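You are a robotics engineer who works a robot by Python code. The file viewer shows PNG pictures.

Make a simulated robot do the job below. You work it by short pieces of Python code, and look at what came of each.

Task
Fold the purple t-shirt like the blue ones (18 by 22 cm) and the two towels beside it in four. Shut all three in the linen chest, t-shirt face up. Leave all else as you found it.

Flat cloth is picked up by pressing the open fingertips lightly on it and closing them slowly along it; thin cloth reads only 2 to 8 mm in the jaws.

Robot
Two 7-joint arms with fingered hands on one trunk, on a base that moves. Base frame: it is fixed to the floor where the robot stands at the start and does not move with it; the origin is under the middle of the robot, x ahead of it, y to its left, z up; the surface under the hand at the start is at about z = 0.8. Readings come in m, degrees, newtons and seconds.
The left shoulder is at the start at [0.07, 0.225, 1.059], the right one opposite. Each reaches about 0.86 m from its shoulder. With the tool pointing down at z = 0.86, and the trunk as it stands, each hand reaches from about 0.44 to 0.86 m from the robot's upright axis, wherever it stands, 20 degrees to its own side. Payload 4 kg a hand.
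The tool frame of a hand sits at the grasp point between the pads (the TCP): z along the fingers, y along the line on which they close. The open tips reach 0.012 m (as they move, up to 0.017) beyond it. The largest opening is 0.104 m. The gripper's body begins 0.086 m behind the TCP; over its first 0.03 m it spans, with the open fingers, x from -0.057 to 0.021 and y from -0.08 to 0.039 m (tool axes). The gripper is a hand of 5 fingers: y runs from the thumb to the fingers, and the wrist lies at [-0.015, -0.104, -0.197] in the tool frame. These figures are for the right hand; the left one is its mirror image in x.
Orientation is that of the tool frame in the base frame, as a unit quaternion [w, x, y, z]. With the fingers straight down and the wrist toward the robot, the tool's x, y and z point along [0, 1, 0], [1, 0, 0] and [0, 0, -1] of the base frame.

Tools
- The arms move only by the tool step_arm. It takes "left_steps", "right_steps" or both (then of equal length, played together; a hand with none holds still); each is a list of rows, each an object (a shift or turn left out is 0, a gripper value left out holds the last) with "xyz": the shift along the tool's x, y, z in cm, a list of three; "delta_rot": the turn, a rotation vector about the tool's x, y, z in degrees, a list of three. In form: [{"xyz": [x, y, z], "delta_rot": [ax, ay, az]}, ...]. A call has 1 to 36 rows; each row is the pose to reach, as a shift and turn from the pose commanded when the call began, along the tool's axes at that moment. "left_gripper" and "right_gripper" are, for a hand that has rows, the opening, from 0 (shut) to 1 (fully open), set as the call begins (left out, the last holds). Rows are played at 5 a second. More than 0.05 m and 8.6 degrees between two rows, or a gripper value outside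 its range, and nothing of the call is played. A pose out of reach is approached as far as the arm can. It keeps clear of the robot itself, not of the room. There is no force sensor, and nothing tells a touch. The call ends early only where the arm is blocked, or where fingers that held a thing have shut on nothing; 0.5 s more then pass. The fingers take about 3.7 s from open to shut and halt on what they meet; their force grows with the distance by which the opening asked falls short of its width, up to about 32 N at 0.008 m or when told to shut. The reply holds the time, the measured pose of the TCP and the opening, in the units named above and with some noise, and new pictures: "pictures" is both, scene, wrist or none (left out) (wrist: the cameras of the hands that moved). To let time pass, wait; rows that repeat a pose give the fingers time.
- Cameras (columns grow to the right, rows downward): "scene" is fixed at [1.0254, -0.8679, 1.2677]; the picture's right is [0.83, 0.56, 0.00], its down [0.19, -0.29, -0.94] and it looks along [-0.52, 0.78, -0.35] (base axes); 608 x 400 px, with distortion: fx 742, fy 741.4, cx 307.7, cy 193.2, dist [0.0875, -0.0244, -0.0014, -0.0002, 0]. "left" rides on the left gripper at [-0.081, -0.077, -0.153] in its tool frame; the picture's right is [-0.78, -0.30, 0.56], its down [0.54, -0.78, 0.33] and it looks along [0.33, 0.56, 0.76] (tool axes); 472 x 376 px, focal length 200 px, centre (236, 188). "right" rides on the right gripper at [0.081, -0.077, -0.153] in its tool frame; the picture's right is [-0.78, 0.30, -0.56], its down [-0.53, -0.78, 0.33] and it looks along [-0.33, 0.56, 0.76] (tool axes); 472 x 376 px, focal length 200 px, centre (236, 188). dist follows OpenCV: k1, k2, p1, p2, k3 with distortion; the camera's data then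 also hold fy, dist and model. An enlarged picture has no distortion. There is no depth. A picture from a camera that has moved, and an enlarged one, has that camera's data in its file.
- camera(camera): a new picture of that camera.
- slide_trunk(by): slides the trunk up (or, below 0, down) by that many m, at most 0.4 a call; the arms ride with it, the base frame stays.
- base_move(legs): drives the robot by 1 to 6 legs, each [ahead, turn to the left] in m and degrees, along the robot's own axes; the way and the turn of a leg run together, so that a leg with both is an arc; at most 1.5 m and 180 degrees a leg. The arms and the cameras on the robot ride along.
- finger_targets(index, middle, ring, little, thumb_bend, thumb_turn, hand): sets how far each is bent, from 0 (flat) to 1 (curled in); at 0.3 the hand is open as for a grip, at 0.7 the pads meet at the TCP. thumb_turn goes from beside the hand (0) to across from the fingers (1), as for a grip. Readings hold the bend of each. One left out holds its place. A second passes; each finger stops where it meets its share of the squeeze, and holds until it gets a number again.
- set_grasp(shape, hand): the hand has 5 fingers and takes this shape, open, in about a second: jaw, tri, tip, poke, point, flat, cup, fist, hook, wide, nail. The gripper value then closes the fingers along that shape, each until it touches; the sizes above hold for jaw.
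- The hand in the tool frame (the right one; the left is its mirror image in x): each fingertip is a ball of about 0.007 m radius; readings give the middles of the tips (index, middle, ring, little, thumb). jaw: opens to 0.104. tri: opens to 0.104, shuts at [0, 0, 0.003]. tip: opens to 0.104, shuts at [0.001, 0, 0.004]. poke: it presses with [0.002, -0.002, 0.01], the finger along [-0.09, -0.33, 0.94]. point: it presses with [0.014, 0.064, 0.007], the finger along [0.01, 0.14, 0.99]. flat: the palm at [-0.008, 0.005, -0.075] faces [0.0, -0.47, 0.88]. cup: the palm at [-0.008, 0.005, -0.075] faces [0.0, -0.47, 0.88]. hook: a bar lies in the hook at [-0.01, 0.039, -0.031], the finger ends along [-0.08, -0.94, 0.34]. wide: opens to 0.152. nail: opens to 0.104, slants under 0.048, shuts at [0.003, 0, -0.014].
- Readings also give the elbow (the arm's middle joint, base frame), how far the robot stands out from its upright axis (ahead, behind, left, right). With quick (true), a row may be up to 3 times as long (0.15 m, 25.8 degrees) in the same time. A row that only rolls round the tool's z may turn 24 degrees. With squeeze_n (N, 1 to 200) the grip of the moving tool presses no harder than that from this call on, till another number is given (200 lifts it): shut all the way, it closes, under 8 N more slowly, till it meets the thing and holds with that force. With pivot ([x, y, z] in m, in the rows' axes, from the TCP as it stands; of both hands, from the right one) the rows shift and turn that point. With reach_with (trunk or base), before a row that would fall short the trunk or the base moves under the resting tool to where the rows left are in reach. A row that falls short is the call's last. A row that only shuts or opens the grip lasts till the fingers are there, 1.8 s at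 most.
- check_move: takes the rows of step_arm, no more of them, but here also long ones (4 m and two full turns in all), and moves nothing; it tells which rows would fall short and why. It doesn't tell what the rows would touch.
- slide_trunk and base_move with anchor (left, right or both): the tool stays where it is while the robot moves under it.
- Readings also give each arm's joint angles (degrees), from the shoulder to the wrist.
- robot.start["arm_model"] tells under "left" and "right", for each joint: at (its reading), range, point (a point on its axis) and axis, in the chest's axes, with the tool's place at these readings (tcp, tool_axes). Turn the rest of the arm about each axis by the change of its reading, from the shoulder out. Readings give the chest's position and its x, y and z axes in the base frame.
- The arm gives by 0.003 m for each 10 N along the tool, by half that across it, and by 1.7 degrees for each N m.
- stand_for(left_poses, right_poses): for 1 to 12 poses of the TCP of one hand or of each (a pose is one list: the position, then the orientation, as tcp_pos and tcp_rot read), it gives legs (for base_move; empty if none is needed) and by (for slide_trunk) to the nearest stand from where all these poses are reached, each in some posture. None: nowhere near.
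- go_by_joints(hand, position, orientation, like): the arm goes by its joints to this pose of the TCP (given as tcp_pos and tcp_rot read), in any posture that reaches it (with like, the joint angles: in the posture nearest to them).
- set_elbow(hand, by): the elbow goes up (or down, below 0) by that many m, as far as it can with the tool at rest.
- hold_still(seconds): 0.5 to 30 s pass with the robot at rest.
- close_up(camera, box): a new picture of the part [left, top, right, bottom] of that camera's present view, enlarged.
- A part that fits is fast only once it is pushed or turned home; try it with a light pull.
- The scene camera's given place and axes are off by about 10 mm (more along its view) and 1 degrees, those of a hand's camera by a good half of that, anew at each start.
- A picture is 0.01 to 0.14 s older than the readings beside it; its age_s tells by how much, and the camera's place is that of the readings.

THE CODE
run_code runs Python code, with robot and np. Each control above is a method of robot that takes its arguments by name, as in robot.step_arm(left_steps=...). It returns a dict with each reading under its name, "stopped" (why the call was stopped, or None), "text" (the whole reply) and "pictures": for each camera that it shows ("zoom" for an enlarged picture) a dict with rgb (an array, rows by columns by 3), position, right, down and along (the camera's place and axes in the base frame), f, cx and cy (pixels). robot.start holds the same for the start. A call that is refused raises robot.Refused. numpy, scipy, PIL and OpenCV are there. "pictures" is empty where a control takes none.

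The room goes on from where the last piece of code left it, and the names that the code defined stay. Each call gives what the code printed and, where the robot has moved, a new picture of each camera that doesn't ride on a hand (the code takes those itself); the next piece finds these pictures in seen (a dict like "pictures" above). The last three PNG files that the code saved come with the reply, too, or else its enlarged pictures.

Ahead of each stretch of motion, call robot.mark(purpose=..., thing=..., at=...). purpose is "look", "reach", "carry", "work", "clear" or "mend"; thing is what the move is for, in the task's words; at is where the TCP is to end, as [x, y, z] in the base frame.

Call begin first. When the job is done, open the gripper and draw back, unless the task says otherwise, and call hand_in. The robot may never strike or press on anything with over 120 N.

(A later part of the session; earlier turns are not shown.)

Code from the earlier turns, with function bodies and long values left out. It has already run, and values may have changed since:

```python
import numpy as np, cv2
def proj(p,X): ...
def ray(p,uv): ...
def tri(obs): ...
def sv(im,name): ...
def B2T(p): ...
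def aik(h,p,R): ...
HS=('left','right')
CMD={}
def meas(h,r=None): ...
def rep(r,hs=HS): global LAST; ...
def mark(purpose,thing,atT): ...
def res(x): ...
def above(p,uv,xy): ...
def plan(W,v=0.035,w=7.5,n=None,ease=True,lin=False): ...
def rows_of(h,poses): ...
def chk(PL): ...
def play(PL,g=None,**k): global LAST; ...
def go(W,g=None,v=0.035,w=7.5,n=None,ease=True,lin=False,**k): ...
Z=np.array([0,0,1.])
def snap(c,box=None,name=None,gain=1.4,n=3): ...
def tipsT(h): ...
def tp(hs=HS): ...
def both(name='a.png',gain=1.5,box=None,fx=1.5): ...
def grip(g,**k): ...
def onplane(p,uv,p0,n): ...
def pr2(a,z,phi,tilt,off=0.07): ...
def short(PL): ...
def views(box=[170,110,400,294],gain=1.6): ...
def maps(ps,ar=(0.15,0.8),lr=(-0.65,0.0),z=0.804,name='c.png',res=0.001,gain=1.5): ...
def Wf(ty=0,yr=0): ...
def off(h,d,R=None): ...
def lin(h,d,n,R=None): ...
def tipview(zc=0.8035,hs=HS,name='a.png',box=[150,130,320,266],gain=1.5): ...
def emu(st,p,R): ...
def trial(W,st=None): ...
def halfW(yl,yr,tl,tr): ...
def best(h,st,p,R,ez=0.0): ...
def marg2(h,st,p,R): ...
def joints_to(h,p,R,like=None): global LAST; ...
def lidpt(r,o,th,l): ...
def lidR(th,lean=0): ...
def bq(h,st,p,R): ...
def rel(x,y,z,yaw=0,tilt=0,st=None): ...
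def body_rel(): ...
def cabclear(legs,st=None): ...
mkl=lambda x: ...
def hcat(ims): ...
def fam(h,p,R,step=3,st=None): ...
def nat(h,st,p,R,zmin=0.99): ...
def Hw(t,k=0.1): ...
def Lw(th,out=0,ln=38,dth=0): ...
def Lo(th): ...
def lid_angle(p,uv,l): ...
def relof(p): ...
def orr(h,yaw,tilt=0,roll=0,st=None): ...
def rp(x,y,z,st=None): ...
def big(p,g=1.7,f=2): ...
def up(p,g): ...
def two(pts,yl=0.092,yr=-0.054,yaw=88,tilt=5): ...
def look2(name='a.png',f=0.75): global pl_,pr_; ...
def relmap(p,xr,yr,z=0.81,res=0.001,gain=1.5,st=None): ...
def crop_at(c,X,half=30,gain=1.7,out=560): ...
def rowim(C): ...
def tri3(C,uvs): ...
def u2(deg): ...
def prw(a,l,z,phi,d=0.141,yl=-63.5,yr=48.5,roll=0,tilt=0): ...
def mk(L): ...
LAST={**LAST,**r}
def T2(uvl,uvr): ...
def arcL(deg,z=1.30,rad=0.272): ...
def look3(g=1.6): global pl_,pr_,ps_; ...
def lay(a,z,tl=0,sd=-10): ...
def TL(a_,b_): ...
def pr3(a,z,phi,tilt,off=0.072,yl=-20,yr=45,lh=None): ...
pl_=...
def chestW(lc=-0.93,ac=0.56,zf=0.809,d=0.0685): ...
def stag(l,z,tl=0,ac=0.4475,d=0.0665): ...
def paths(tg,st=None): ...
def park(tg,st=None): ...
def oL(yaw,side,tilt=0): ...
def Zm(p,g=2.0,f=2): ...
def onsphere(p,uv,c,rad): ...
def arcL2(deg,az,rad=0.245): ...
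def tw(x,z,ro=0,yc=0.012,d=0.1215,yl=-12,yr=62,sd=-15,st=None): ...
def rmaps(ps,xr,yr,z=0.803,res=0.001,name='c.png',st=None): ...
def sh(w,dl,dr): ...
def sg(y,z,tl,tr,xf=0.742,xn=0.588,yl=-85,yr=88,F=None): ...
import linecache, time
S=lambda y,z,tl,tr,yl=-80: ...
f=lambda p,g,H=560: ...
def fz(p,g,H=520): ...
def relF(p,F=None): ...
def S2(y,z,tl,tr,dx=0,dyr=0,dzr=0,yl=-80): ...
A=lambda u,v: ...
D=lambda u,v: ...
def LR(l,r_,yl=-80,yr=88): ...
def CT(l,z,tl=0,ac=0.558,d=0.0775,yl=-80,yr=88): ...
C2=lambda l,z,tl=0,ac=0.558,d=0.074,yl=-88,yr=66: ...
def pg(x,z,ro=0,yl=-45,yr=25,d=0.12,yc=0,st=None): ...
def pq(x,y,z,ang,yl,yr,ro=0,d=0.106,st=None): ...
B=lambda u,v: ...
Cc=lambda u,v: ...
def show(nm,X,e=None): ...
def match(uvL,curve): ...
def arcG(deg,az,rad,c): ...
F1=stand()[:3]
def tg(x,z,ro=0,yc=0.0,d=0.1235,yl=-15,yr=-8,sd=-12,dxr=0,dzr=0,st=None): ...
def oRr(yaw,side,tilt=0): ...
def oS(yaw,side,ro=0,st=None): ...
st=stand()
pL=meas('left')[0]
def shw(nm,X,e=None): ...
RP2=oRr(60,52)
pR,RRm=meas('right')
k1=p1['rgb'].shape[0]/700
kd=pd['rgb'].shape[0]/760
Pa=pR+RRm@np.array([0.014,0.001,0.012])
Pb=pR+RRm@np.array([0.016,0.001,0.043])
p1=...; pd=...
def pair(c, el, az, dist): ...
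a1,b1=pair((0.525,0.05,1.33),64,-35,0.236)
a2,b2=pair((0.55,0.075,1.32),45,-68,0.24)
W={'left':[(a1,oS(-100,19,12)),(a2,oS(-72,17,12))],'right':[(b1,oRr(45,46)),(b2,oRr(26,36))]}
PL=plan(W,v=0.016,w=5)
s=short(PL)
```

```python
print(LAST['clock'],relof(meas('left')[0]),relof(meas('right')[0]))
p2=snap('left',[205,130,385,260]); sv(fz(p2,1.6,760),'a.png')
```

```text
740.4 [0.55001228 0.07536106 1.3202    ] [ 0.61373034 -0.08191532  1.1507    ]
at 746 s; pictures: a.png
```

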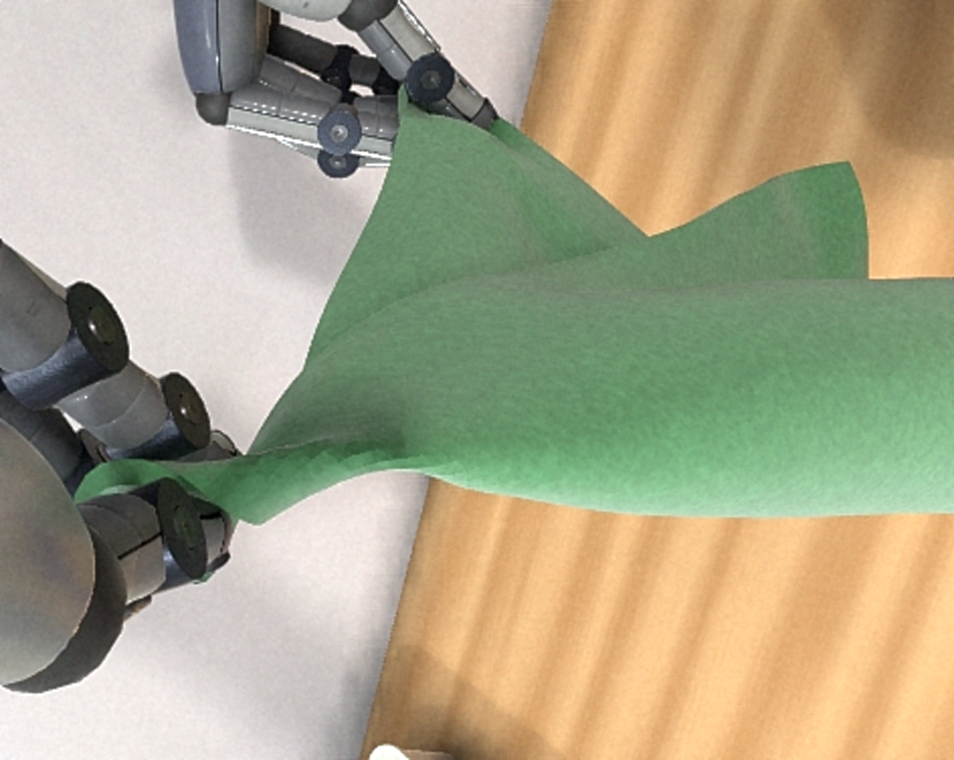

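```python
def pairR(c,el,az,dist):  # left hand seen from the right hand; el>0 below
    v=np.cos(np.radians(el))*u2(az+F1[2])-np.sin(np.radians(el))*Z; c=rp(*c,F1); return c+dist*v,c
K=[(((0.615,-0.10,1.225),-15,105,0.23),oS(-70,8,10),oRr(22,32)),(((0.61,-0.09,1.285),20,96,0.228),oS(-62,-10,5),oRr(18,28)),(((0.60,-0.07,1.305),48,92,0.232),oS(-52,-30,0),oRr(15,25)),(((0.60,-0.07,1.305),64,92,0.24),oS(-42,-42,0),oRr(15,25))]
W={'left':[],'right':[]}
for a_,Rl_,Rr_ in K:
    l_,r_=pairR(*a_); W['left'].append((l_,Rl_)); W['right'].append((r_,Rr_))
print([marg2('left',st,*w) for w in W['left']],[marg2('right',st,*w) for w in W['right']])
PL=plan(W,v=0.02,w=5); s=short(PL); print(len(PL['left']),s,np.round([np.linalg.norm(a[0]-b[0]) for a,b in zip(PL['left'],PL['right'])],3))
if s.startswith('every'):
    mark('mend','towels',W['left'][-1][0])
    r=play(PL); look3()
```

```text
[40, 36, 35, 45] [44, 42, 40, 40]
19 every row is in reach [0.238 0.235 0.233 0.231 0.228 0.225 0.224 0.225 0.227 0.229 0.229 0.228
 0.229 0.23  0.233 0.235 0.237 0.239 0.24 ]
t=749.7 stopped: None stand [-3.5000e-02 -7.6600e-01  3.5911e+01  1.1390e+00]
   left [ 0.4267 -0.3866  1.0891] err mm [-0.8  0.8 -0.2] deg 0.3 w 0.0 q [ 95  32 -82  69 130 -64   5]
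   right [ 0.4918 -0.4701  1.3052] err mm [-0.4  0.3  0.2] deg 0.2 w 0.0 q [127  27 -90  63 115 -76  36]
at 753 s; pictures: scene, b.png, a.png
```

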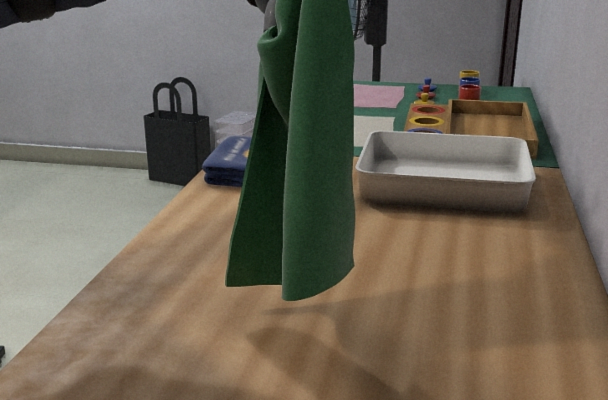

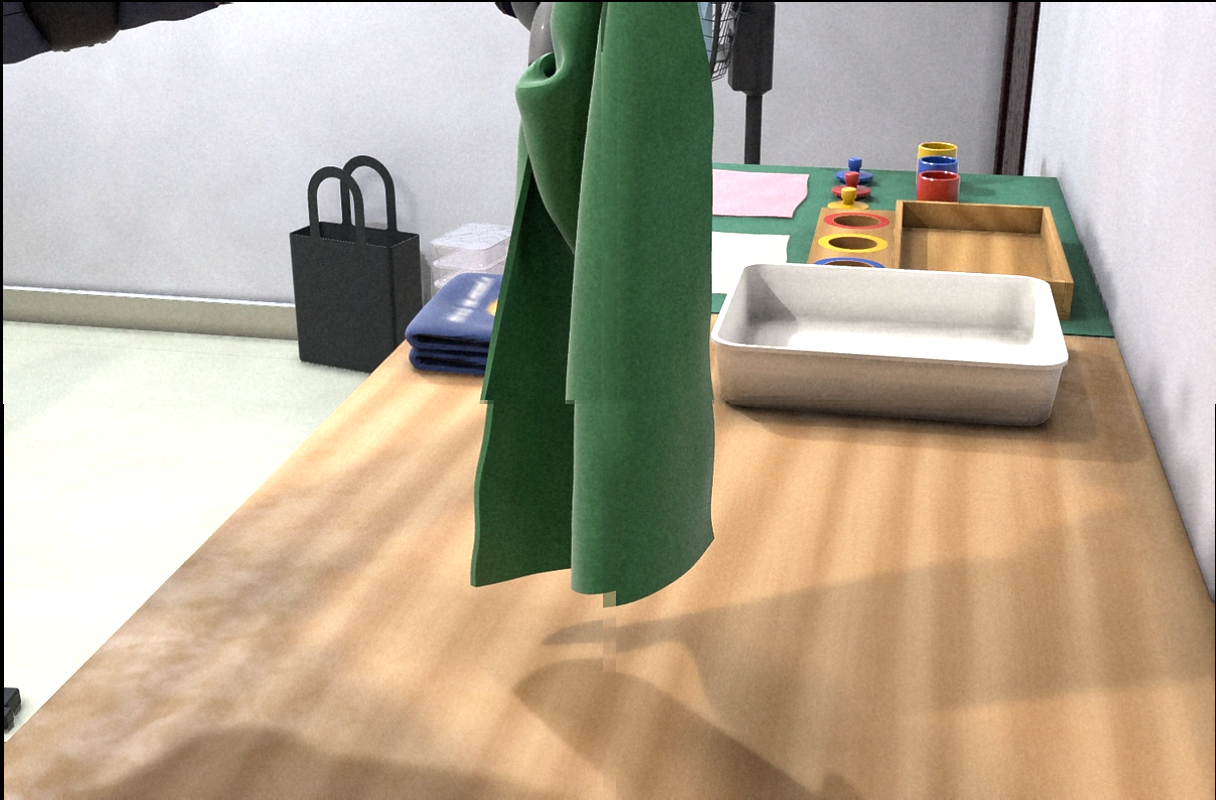

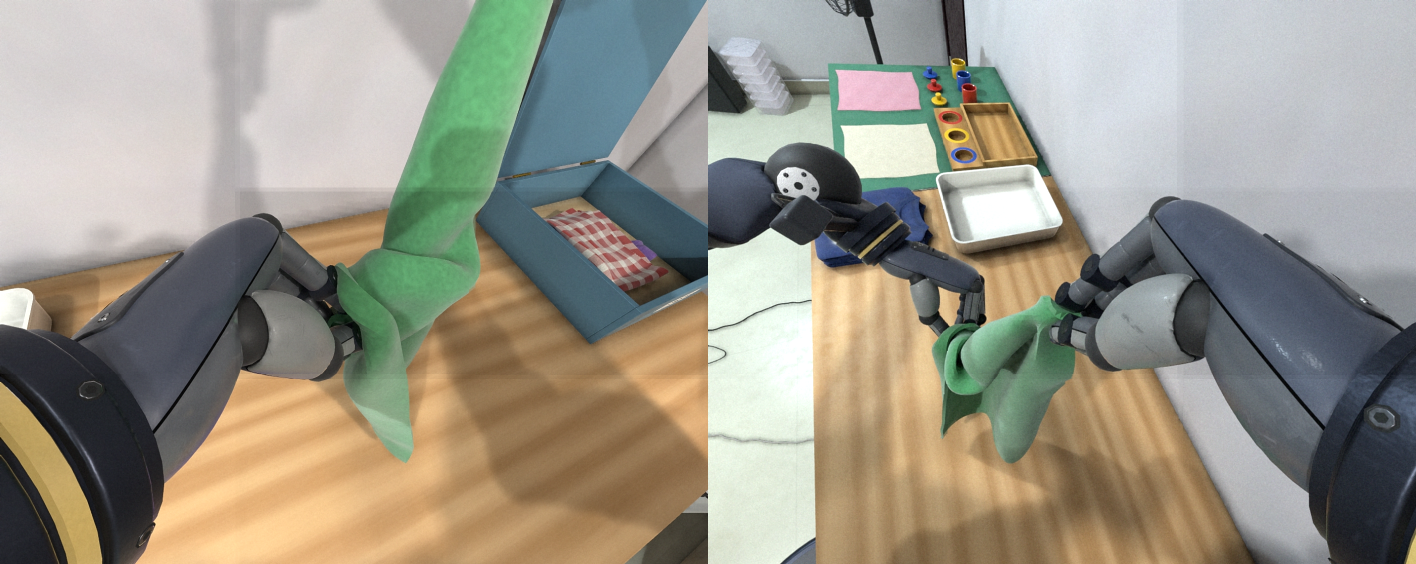

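```python
p3=snap('right',[190,170,280,245]); sv(fz(p3,2.2,560),'c.png')
pL,RLm=CMD['left']
r=go({'left':[(pL-0.012*RLm[:,2],RLm),(rp(0.63,0.09,1.115),oL(-28,-52))]},{'left':0.35},v=0.008,w=4)
r=robot.hold_still(seconds=2); rep(r)
ps_=snap('scene',None,'b.png',1.5); look2('a.png')
```

```text
t=759.1 stopped: None stand [-3.5000e-02 -7.6600e-01  3.5911e+01  1.1410e+00]
   left [ 0.4214 -0.3226  1.1155] err mm [-1.   0.6  0.5] deg 0.4 w 0.0361 q [ 93  38 -80  67 133 -60  12]
t=761.1 stopped: None stand [-3.5000e-02 -7.6600e-01  3.5911e+01  1.1410e+00]
   left [ 0.4217 -0.3223  1.1151] err mm [-0.7  0.9  0.1] deg 0.4 w 0.0361 q [ 93  38 -80  67 133 -61  12]
   right [ 0.4918 -0.4698  1.3047] err mm [-0.4  0.5 -0.3] deg 0.2 w 0.0 q [127  27 -90  63 115 -75  36]
at 764 s; pictures: scene, c.png, b.png, a.png
```

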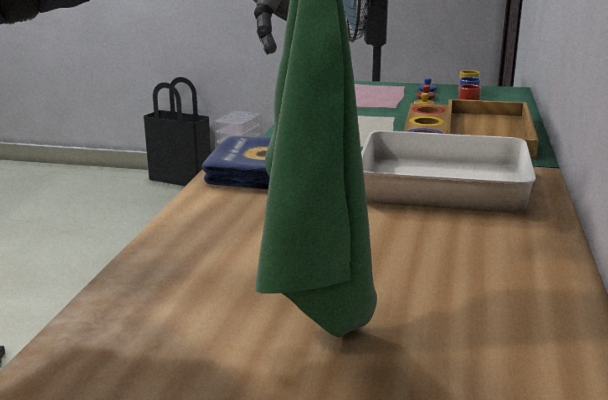

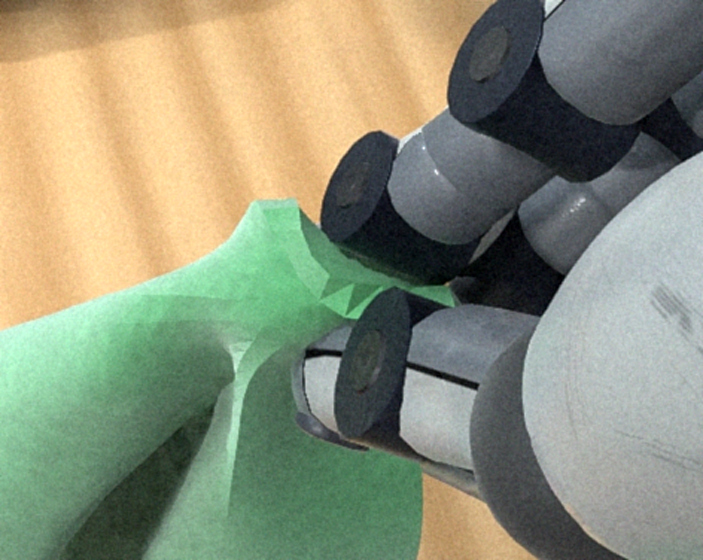

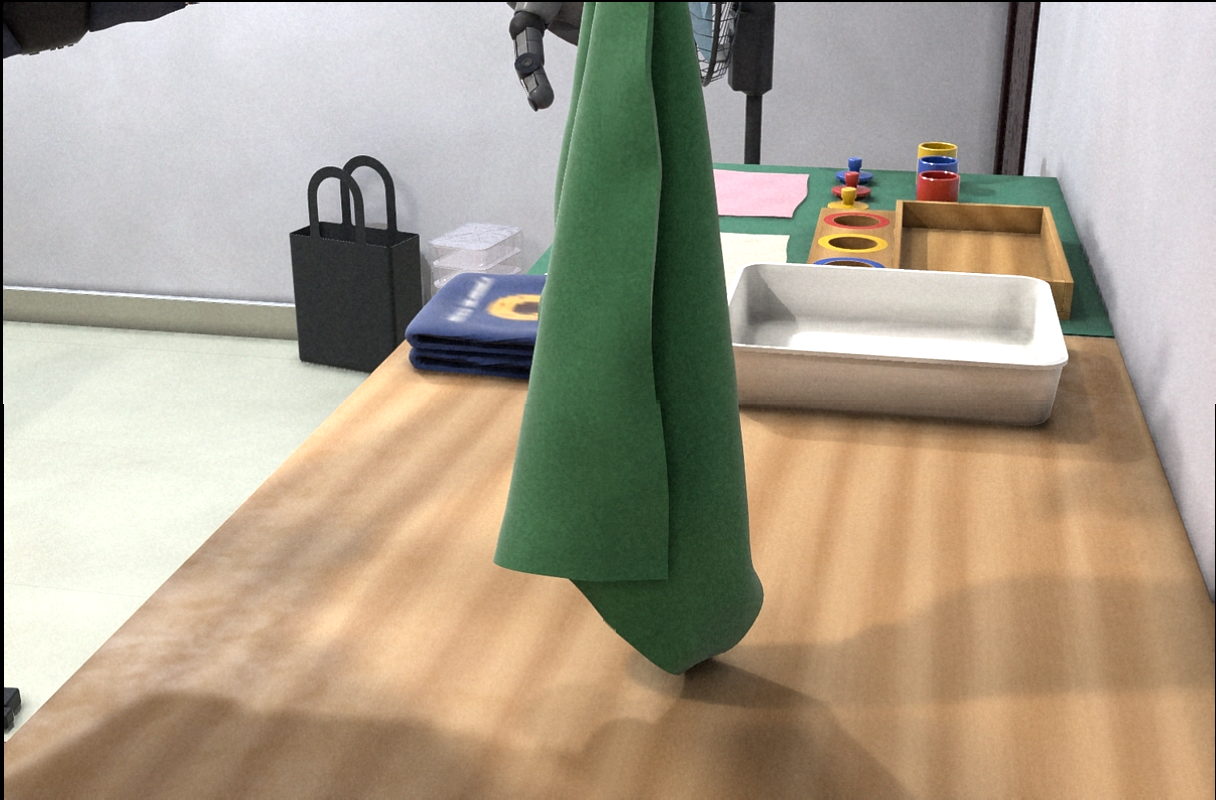

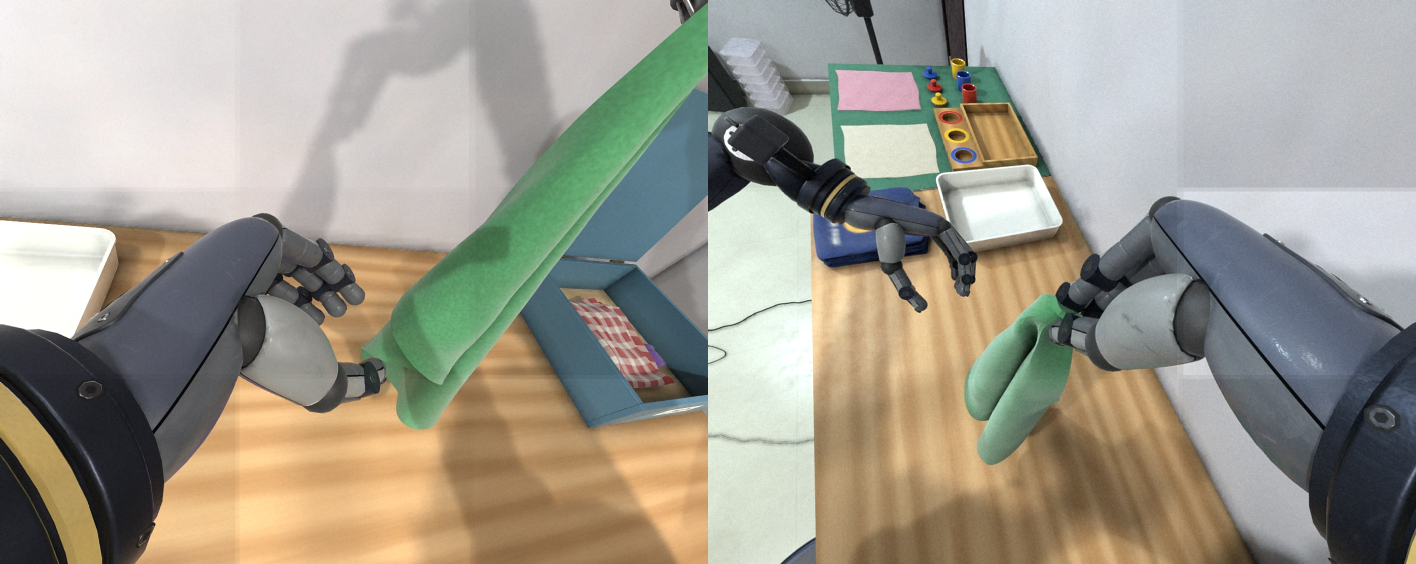

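```python
p2=snap('left',[225,130,375,295]); p3=snap('right',[150,185,260,315])
a=fz(p2,1.7,700); b=fz(p3,2.0,700); print(a.shape); sv(np.hstack([a,b]),'a.png')
p1=snap('scene',[250,0,400,200]); sv(fz(p1,2.4,700),'b.png')
```

```text
(700, 879, 3)
at 764 s; pictures: a.png, b.png
```

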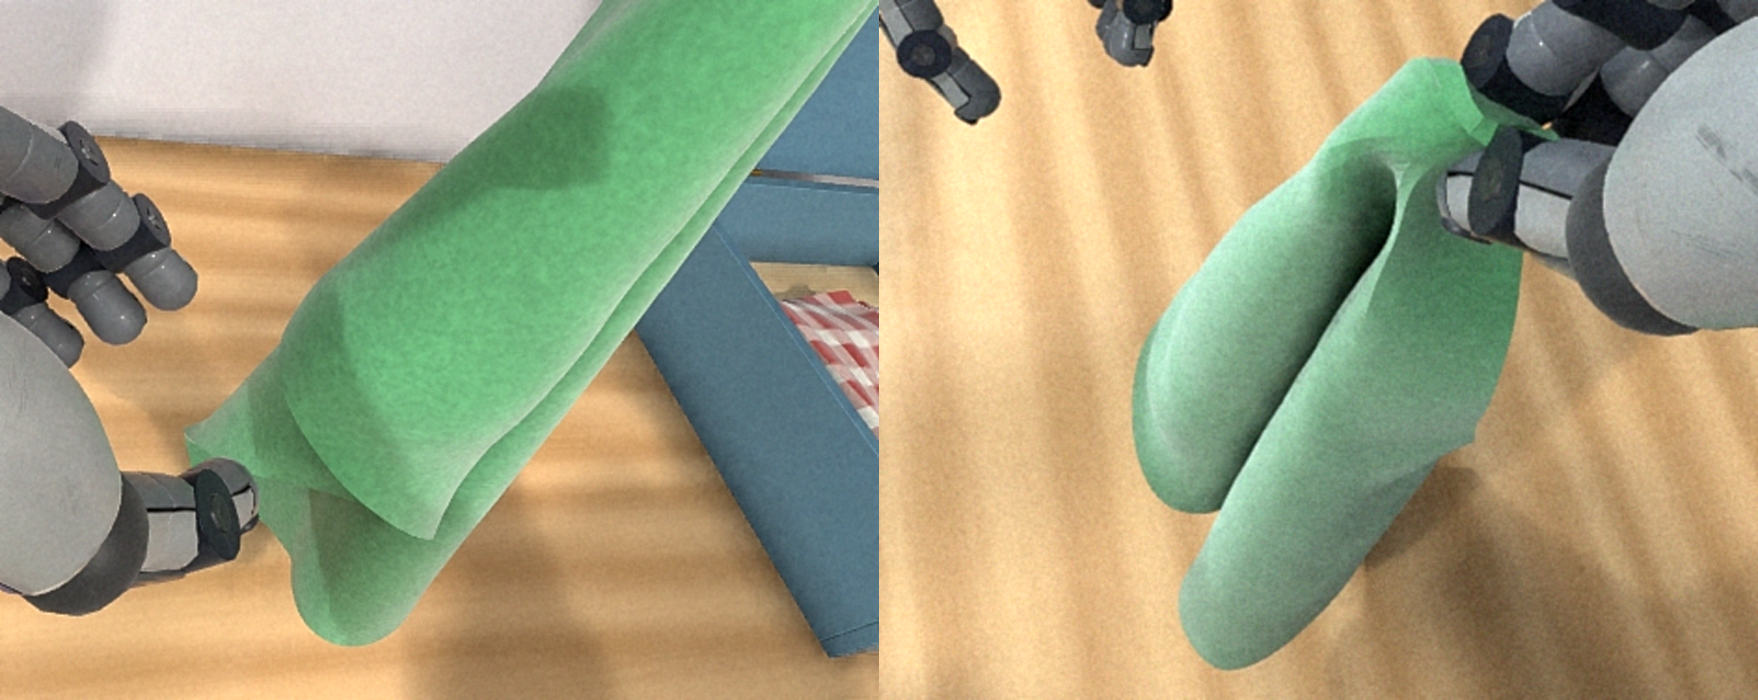

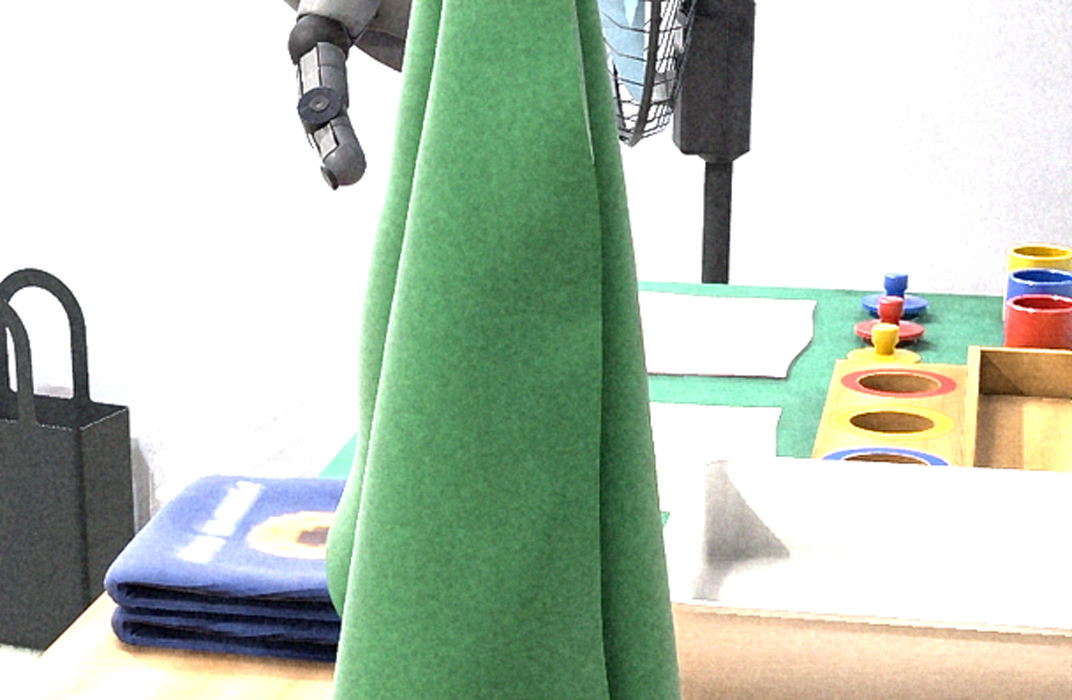

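```python
for x,y in [(0.53,-0.05),(0.50,-0.03),(0.56,-0.03)]:
    print(x,y,[[marg2('right',st,rp(x,y,1.32),oS(ry,sd,ro)) for ry in (60,75,90)] for sd,ro in ((25,15),(12,12),(12,25),(0,10))])
W={'right':[(rp(0.565,-0.06,1.32),oS(45,20,8)),(rp(0.53,-0.045,1.318),oS(80,12,18))],'left':[(rp(0.625,0.10,1.115),oL(-36,-52)),(rp(0.61,0.10,1.115),oL(-45,-52))]}
PL=plan(W,v=0.012,w=4); s=short(PL); print(len(PL['left']),s,marg2('right',st,*W['right'][-1]),marg2('left',st,*W['left'][-1]))
if s.startswith('every'):
    r=play(PL); r=robot.hold_still(seconds=1.5); rep(r); ps_=snap('scene',None,'b.png',1.5); look2('a.png')
```

```text
0.53 -0.05 [[31, 21, 6], [35, 27, 17], [41, 38, 28], [37, 32, 25]]
0.5 -0.03 [[34, 24, 13], [37, 30, 20], [42, 38, 31], [38, 35, 28]]
0.56 -0.03 [[31, 17, -1], [34, 26, 11], [42, 37, 28], [38, 34, 24]]
20 every row is in reach 29 32
t=768.3 stopped: None stand [-3.5000e-02 -7.6600e-01  3.5911e+01  1.1390e+00]
   right [ 0.4203 -0.4903  1.3178] err mm [-0.4  0.8 -0.2] deg 0.2 w 0.0 q [123  21 -76  59 123 -90 -29]
   left [ 0.4001 -0.3262  1.1147] err mm [-0.3  0.6 -0.3] deg 0.2 w 0.0361 q [ 92  31 -75  52 138 -80  -4]
t=769.8 stopped: None stand [-3.5000e-02 -7.6600e-01  3.5911e+01  1.1390e+00]
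   left [ 0.3999 -0.3262  1.1148] err mm [-0.6  0.6 -0.2] deg 0.2 w 0.0361 q [ 92  31 -75  52 138 -80  -4]
   right [ 0.4201 -0.4904  1.318 ] err mm [-0.6  0.7 -0. ] deg 0.2 w 0.0 q [124  21 -76  59 123 -90 -29]
at 770 s; pictures: scene, b.png, a.png
```

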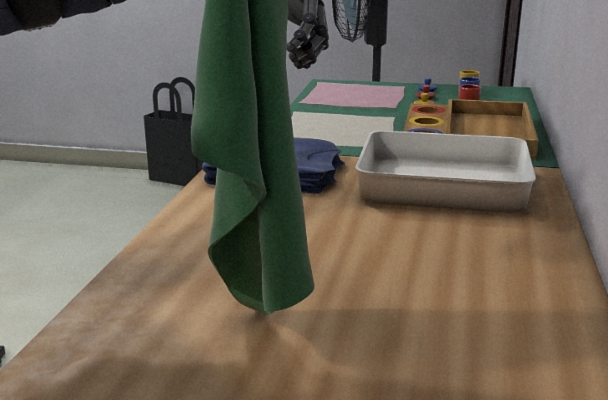

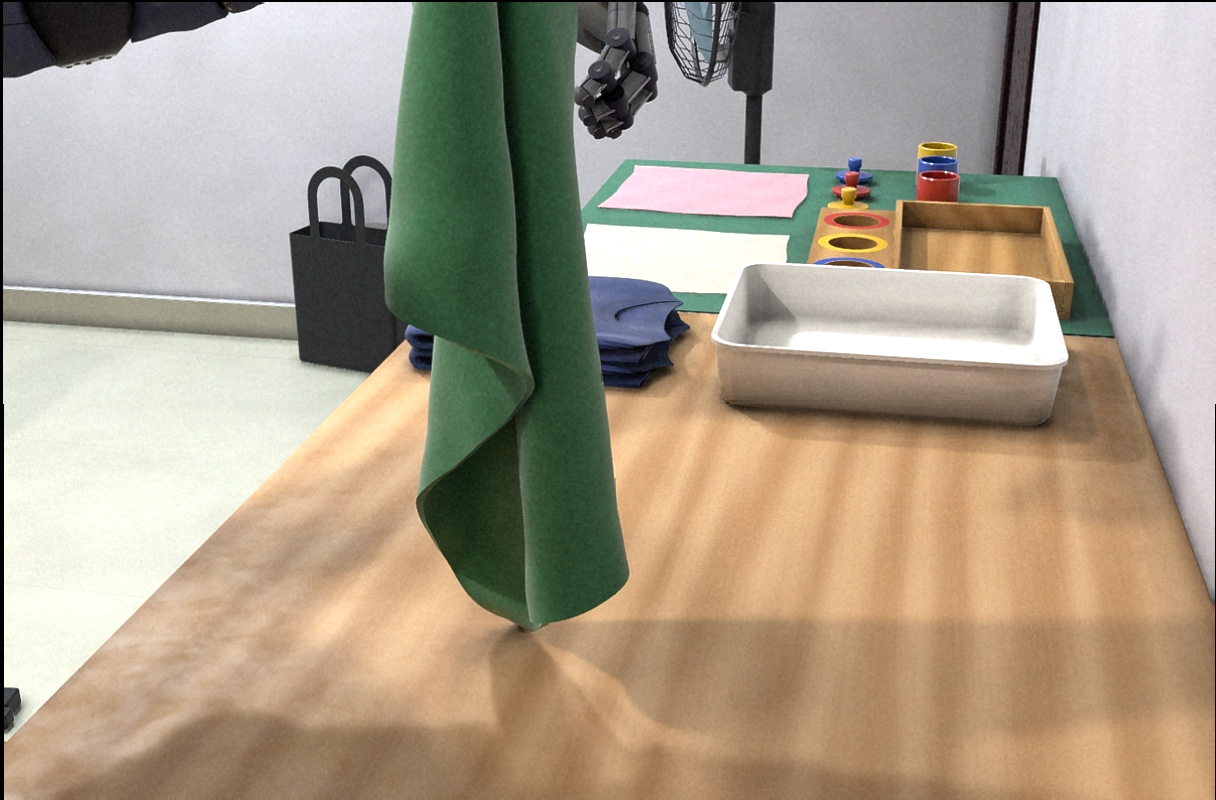

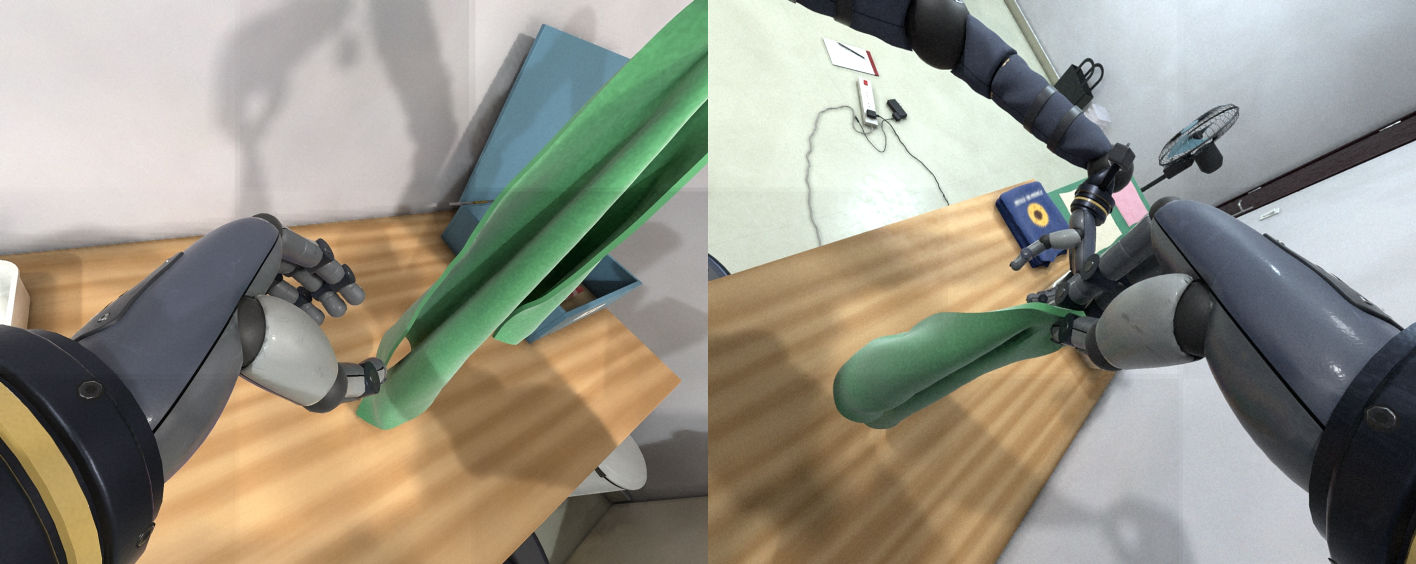

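```python
p2=snap('left',[300,130,440,250]); p3=snap('right',[70,185,210,295])
a=fz(p2,1.7,700); b=fz(p3,2.0,700); print(a.shape); sv(np.hstack([a,b]),'a.png')
pR=meas('right')[0]
for rad in (0.25,0.265,0.28):
    X=onsphere(pl_,np.array((494,336.))*2,pR,rad); X=X[np.argmin([x[2] for x in X])]
    print(rad,relof(X).round(3),(np.array(proj(p3,X))*700/p3['rgb'].shape[0]+[879,0]).round(),np.array(proj(ps_,X)).round())
```

```text
(700, 879, 3)
0.25 [ 0.502 -0.004  1.073] [1296.  207.] [439. 216.]
0.265 [ 0.493 -0.021  1.057] [1223.  266.] [436. 256.]
0.28 [ 0.485 -0.037  1.042] [1156.  320.] [432. 293.]
at 770 s; pictures: a.png
```

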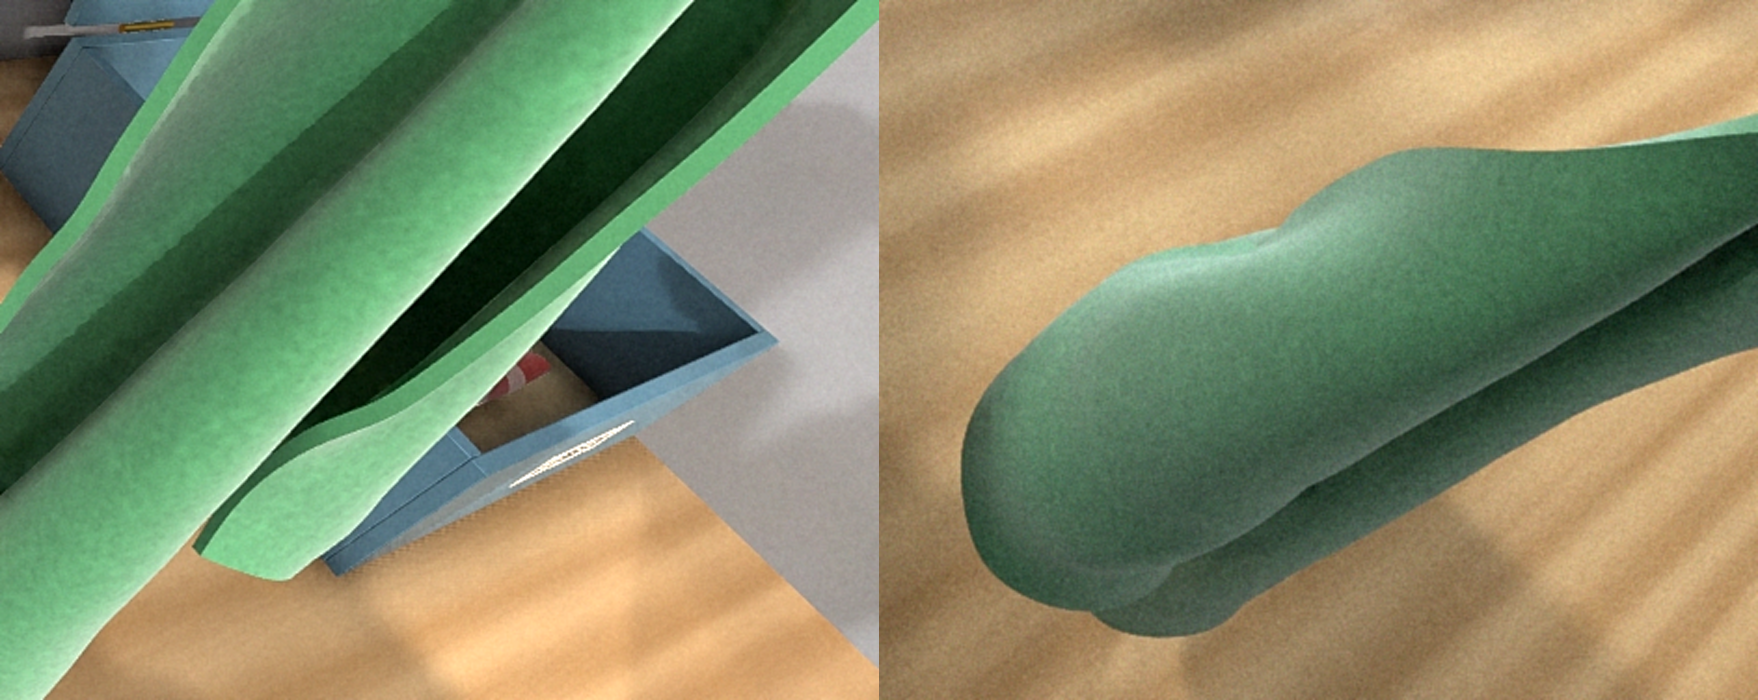

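```python
pa=p2; ka=pa['rgb'].shape[0]/700
print([[marg2('left',st,rp(0.485,-0.045,1.06),oL(ry,sd)) for ry in (-35,-25,-15,-5)] for sd in (-40,-55)])
RP=oL(-22,-55); X0=rp(0.49,-0.027,1.052); pre=X0-0.06*RP[:,2]-0.008*RP[:,1]+0.008*Z
PL=plan({'left':[(rp(0.55,0.075,1.108),oL(-33,-54)),(pre,RP)]},v=0.018,w=5); s=short(PL); print(relof(pre),len(PL['left']),s)
if s.startswith('every'):
    mark('reach','towels',X0)
    r=play(PL,{'left':0.25}); r=robot.hold_still(seconds=0.8); rep(r,['left'])
    p2=snap('left',[200,140,340,252]); p3=snap('right',[70,150,230,280])
    a=fz(p2,1.7,700); b=fz(p3,2.0,700); print(a.shape); sv(np.hstack([a,b]),'a.png')
```

```text
[[40, 33, 28, 23], [42, 34, 27, 21]]
[0.50099411 0.02156713 1.09441459] 10 every row is in reach
t=772.6 stopped: None stand [-3.5000e-02 -7.6600e-01  3.5911e+01  1.1390e+00]
   left [ 0.3572 -0.4536  1.0948] err mm [-1.   0.6  0.4] deg 0.1 w 0.0251 q [ 99  52 -91 110 116 -33  46]
t=773.4 stopped: None stand [-3.5000e-02 -7.6600e-01  3.5911e+01  1.1390e+00]
   left [ 0.3574 -0.4535  1.0945] err mm [-0.7  0.7  0.1] deg 0.1 w 0.0251 q [ 99  52 -91 110 116 -33  46]
(700, 879, 3)
at 773 s; pictures: scene, a.png
```

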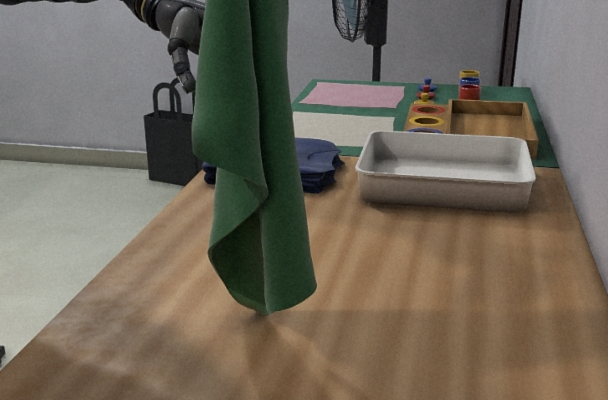

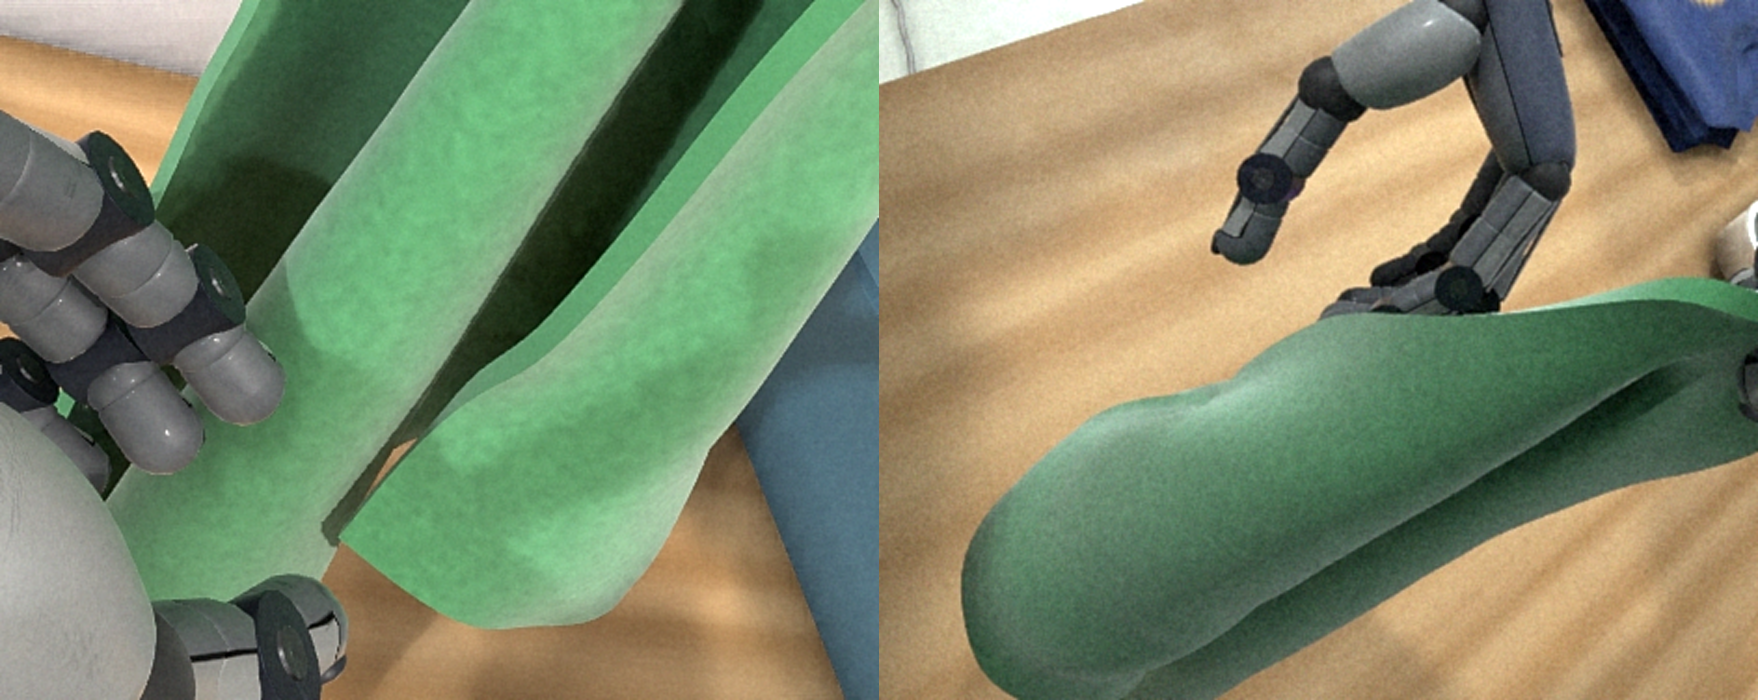

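```python
pb=p2; kb=pb['rgb'].shape[0]/700; pLm,RLm=meas('left')
def shw(nm,X,e=None): print(nm,relof(X).round(4),'tool',(RLm.T@(X-pLm)).round(4),None if e is None else np.round(e,4),'r %.3f'%np.linalg.norm(X-pR))
A=lambda u,v:(pa,np.array([u,v],float)*ka); B=lambda u,v:(pb,np.array([u,v],float)*kb)
shw('corner',*tri([A(200,553),B(342,540)]))
def match(obs,curve):
    best_=None
    for i in range(len(curve)-1):
        for t in np.linspace(0,1,25):
            uv=np.array(curve[i])*(1-t)+np.array(curve[i+1])*t
            X,e=tri([obs,A(*uv)])
            if best_ is None or e[0]<best_[1][0]: best_=(X,e)
    return best_
for uv in [(400,585),(465,627),(590,620)]: shw('bottom',*match(B(*uv),[(200,553),(245,572),(290,581),(330,548),(365,515)]))
for uv in [(390,480),(450,418),(520,375),(600,280),(700,160)]: shw('edge',*match(B(*uv),[(200,553),(245,500),(300,455),(370,428),(470,360),(600,260),(720,160),(870,35)]))
for uv in [(320,570),(390,440),(480,305),(600,130)]: shw('lobe near side',*match(B(*uv),[(45,700),(100,630),(190,535),(290,435),(400,305),(520,185),(690,0)]))
for uv in [(120,490),(280,260),(400,100)]: shw('lobe far side',*match(B(*uv),[(0,495),(130,350),(300,190),(400,85),(490,0)]))
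print(np.array(LAST['left_fingertips']))
```

```text
corner [ 0.4949 -0.0149  1.0605] tool [0.0067 0.0083 0.0498] [0.0002 0.0002] r 0.262
bottom [ 0.4804 -0.0087  1.0726] tool [-0.0031 -0.0073  0.0426] [0. 0.] r 0.253
bottom [ 0.4692 -0.0257  1.058 ] tool [-0.0026 -0.0114  0.0673] [0. 0.] r 0.268
bottom [ 0.4557 -0.0518  1.0569] tool [-0.0185 -0.0141  0.0919] [0. 0.] r 0.272
edge [ 0.4959 -0.0192  1.0767] tool [-0.0087  0.0109  0.0434] [0. 0.] r 0.245
edge [ 0.4951 -0.0219  1.0956] tool [-0.0258  0.0112  0.0349] [0.0001 0.0001] r 0.226
edge [ 0.4904 -0.0206  1.115 ] tool [-0.042   0.0064  0.0242] [0. 0.] r 0.208
edge [ 0.4899 -0.0185  1.1401] tool [-0.0616  0.0052  0.0083] [0. 0.] r 0.184
edge [ 0.4899 -0.0181  1.1645] tool [-0.0813  0.0051 -0.0059] [0. 0.] r 0.161
lobe near side [ 0.4959 -0.02    1.042 ] tool [0.0193 0.0112 0.064 ] [0.0003 0.0003] r 0.279
lobe near side [ 0.5002 -0.0186  1.0846] tool [-0.0139  0.0147  0.0371] [0.0002 0.0002] r 0.237
lobe near side [ 0.5027 -0.0219  1.1177] tool [-0.0423  0.0183  0.0199] [0.0002 0.0002] r 0.203
lobe near side [ 0.5052 -0.0262  1.1532] tool [-0.073   0.0223  0.002 ] [0.0002 0.0002] r 0.168
lobe far side [ 0.5378 -0.0066  1.0383] tool [0.0385 0.045  0.043 ] [0.0096 0.0096] r 0.282
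lobe far side [ 0.5395 -0.0242  1.0882] tool [-0.0113  0.0533  0.0273] [0.0001 0.0001] r 0.231
lobe far side [ 0.5365 -0.0287  1.1298] tool [-0.0484  0.0522  0.0077] [0.0004 0.0004] r 0.189
[[-0.0059  0.0192  0.0044]
 [ 0.0117  0.0195  0.0041]
 [ 0.0281  0.0209  0.    ]
 [ 0.0432  0.0232 -0.0117]
 [-0.0001 -0.0213  0.003 ]]
at 773 s; pictures: none, as the robot has not moved
```

```python
T=lambda x,y,z:(pLm+RLm@np.array([x,y,z]),RP)
PL=plan({'left':[T(-0.025,-0.007,-0.012),T(-0.038,-0.004,-0.005),T(-0.04,0.003,0.012),T(-0.042,0.002,0.032)]},v=0.009); s=short(PL); print(len(PL['left']),s)
if s.startswith('every'):
    r=play(PL)
    p2=snap('left',[190,140,330,252]); p3=snap('right',[70,150,230,280])
    a=fz(p2,1.7,700); b=fz(p3,2.0,700); sv(np.hstack([a,b]),'a.png')
```

```text
11 every row is in reach
t=775.8 stopped: None stand [-3.5000e-02 -7.6600e-01  3.5911e+01  1.1390e+00]
   left [ 0.3706 -0.5013  1.1109] err mm [-0.8  0.6  0.4] deg 0.1 w 0.0251 q [105  46 -95 112 108 -29  60]
at 776 s; pictures: scene, a.png
```

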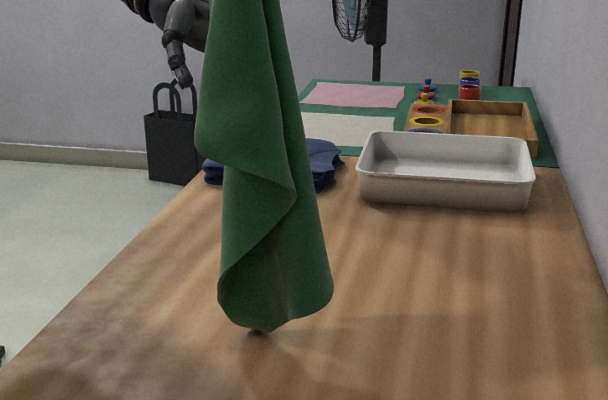

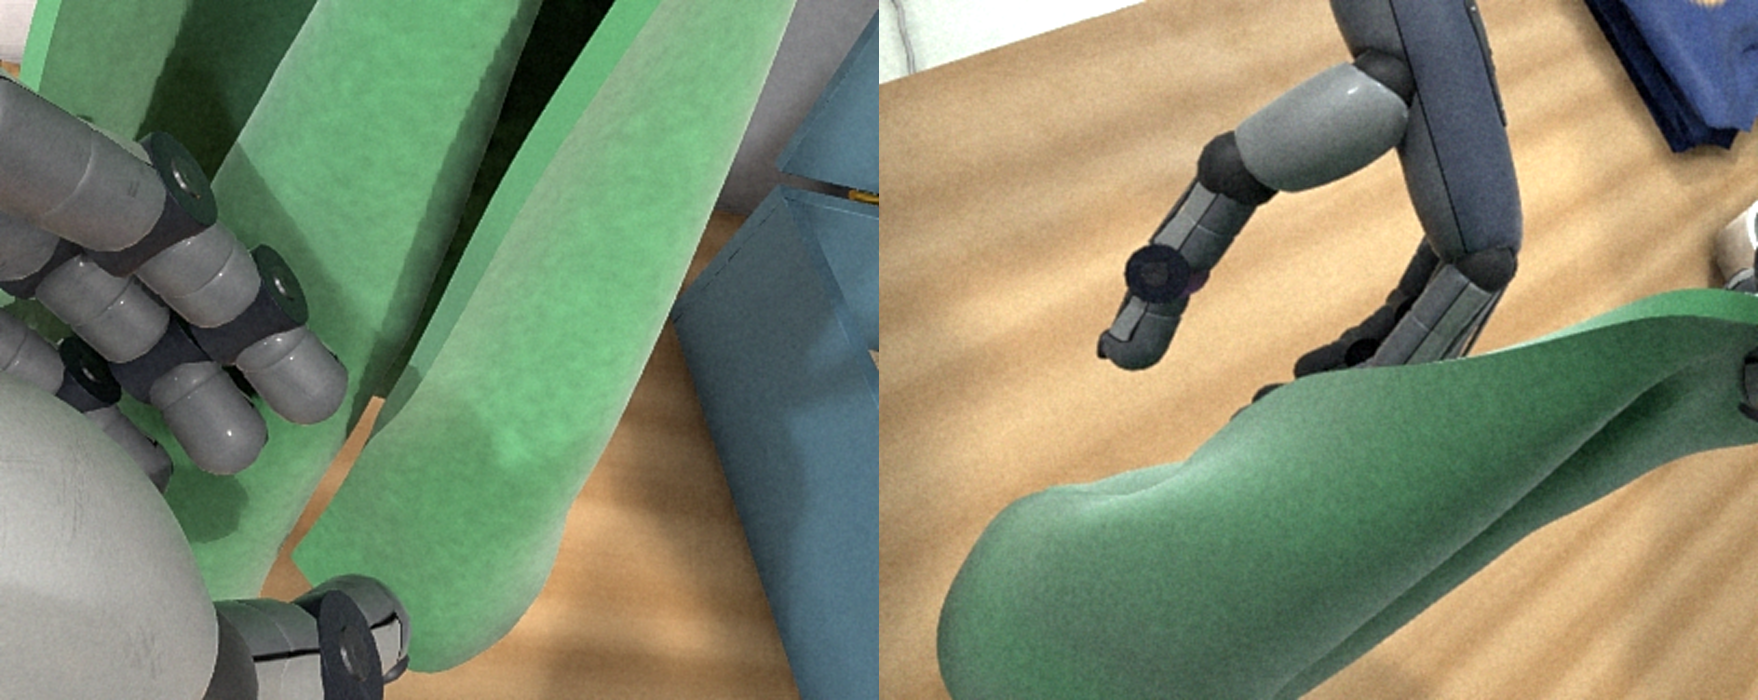

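```python
pc=p2; kc=pc['rgb'].shape[0]/700; pLm,RLm=meas('left')
def sph(uv,r_):
    X=onsphere(pc,np.array(uv,float)*kc,pR,r_); return X[int(np.argmin([x[2] for x in X]))]
shw('corner',sph((293,553),0.262))
for uv,r_ in [((335,495),0.245),((370,437),0.226),((410,390),0.21),((470,280),0.185),((420,668),0.27)]: shw('edge',sph(uv,r_))
```

```text
corner [ 0.4906 -0.0516  1.0591] tool [0.0292 0.0168 0.0486] None r 0.262
edge [ 0.4916 -0.0556  1.0763] tool [0.0132 0.0193 0.0415] None r 0.245
edge [ 0.4922 -0.0555  1.0955] tool [-0.0023  0.0198  0.0302] None r 0.226
edge [ 0.4909 -0.0552  1.112 ] tool [-0.016   0.0184  0.0209] None r 0.210
edge [ 0.4935 -0.057   1.1371] tool [-0.0369  0.0216  0.0071] None r 0.185
edge [ 0.459  -0.0588  1.058 ] tool [ 0.0195 -0.0098  0.0645] None r 0.270
at 776 s; pictures: none, as the robot has not moved
```

```python
Rp=[(rp(0.555,-0.055,1.325),oS(78,11,20)),(rp(0.63,-0.075,1.32),oS(72,8,26)),(rp(0.665,-0.08,1.275),oS(70,6,28)),(rp(0.635,-0.07,1.215),oS(72,8,22)),(rp(0.565,-0.045,1.19),oS(76,10,16))]
Lp=[(rp(0.505,0.03,1.135),oL(-22,-55)),(rp(0.53,0.075,1.125),oL(-23,-54)),(rp(0.555,0.10,1.09),oL(-24,-53)),(rp(0.56,0.10,1.05),oL(-25,-52)),(rp(0.555,0.085,1.01),oL(-25,-52))]
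print([marg2('left',st,*w) for w in Lp],[marg2('right',st,*w) for w in Rp])
PL=plan({'left':Lp,'right':Rp},v=0.016,w=5); s=short(PL); print(len(PL['left']),s)
if s.startswith('every'):
    mark('mend','towels',Rp[-1][0])
    r=play(PL); time.sleep(1); ps_=snap('scene',None,'b.png',1.5); look2('a.png'); print([B2T(LAST[h+'_elbow']).round(3) for h in HS])
```

```text
[37, 44, 50, 51, 49] [30, 37, 45, 45, 42]
24 every row is in reach
t=781.7 stopped: None stand [-3.5000e-02 -7.6600e-01  3.5911e+01  1.1400e+00]
   left [ 0.3635 -0.3705  1.0102] err mm [-1.   0.7  0.2] deg 0.2 w 0.0251 q [ 84  52 -85  94 127 -41  16]
   right [ 0.448  -0.4701  1.1902] err mm [-0.9  0.6  0.2] deg 0.3 w 0.0 q [112  30 -81  77 117 -73 -25]
[array([-0.08 , -0.213,  1.119]), array([ 0.461, -0.864,  1.255])]
at 785 s; pictures: scene, b.png, a.png
```

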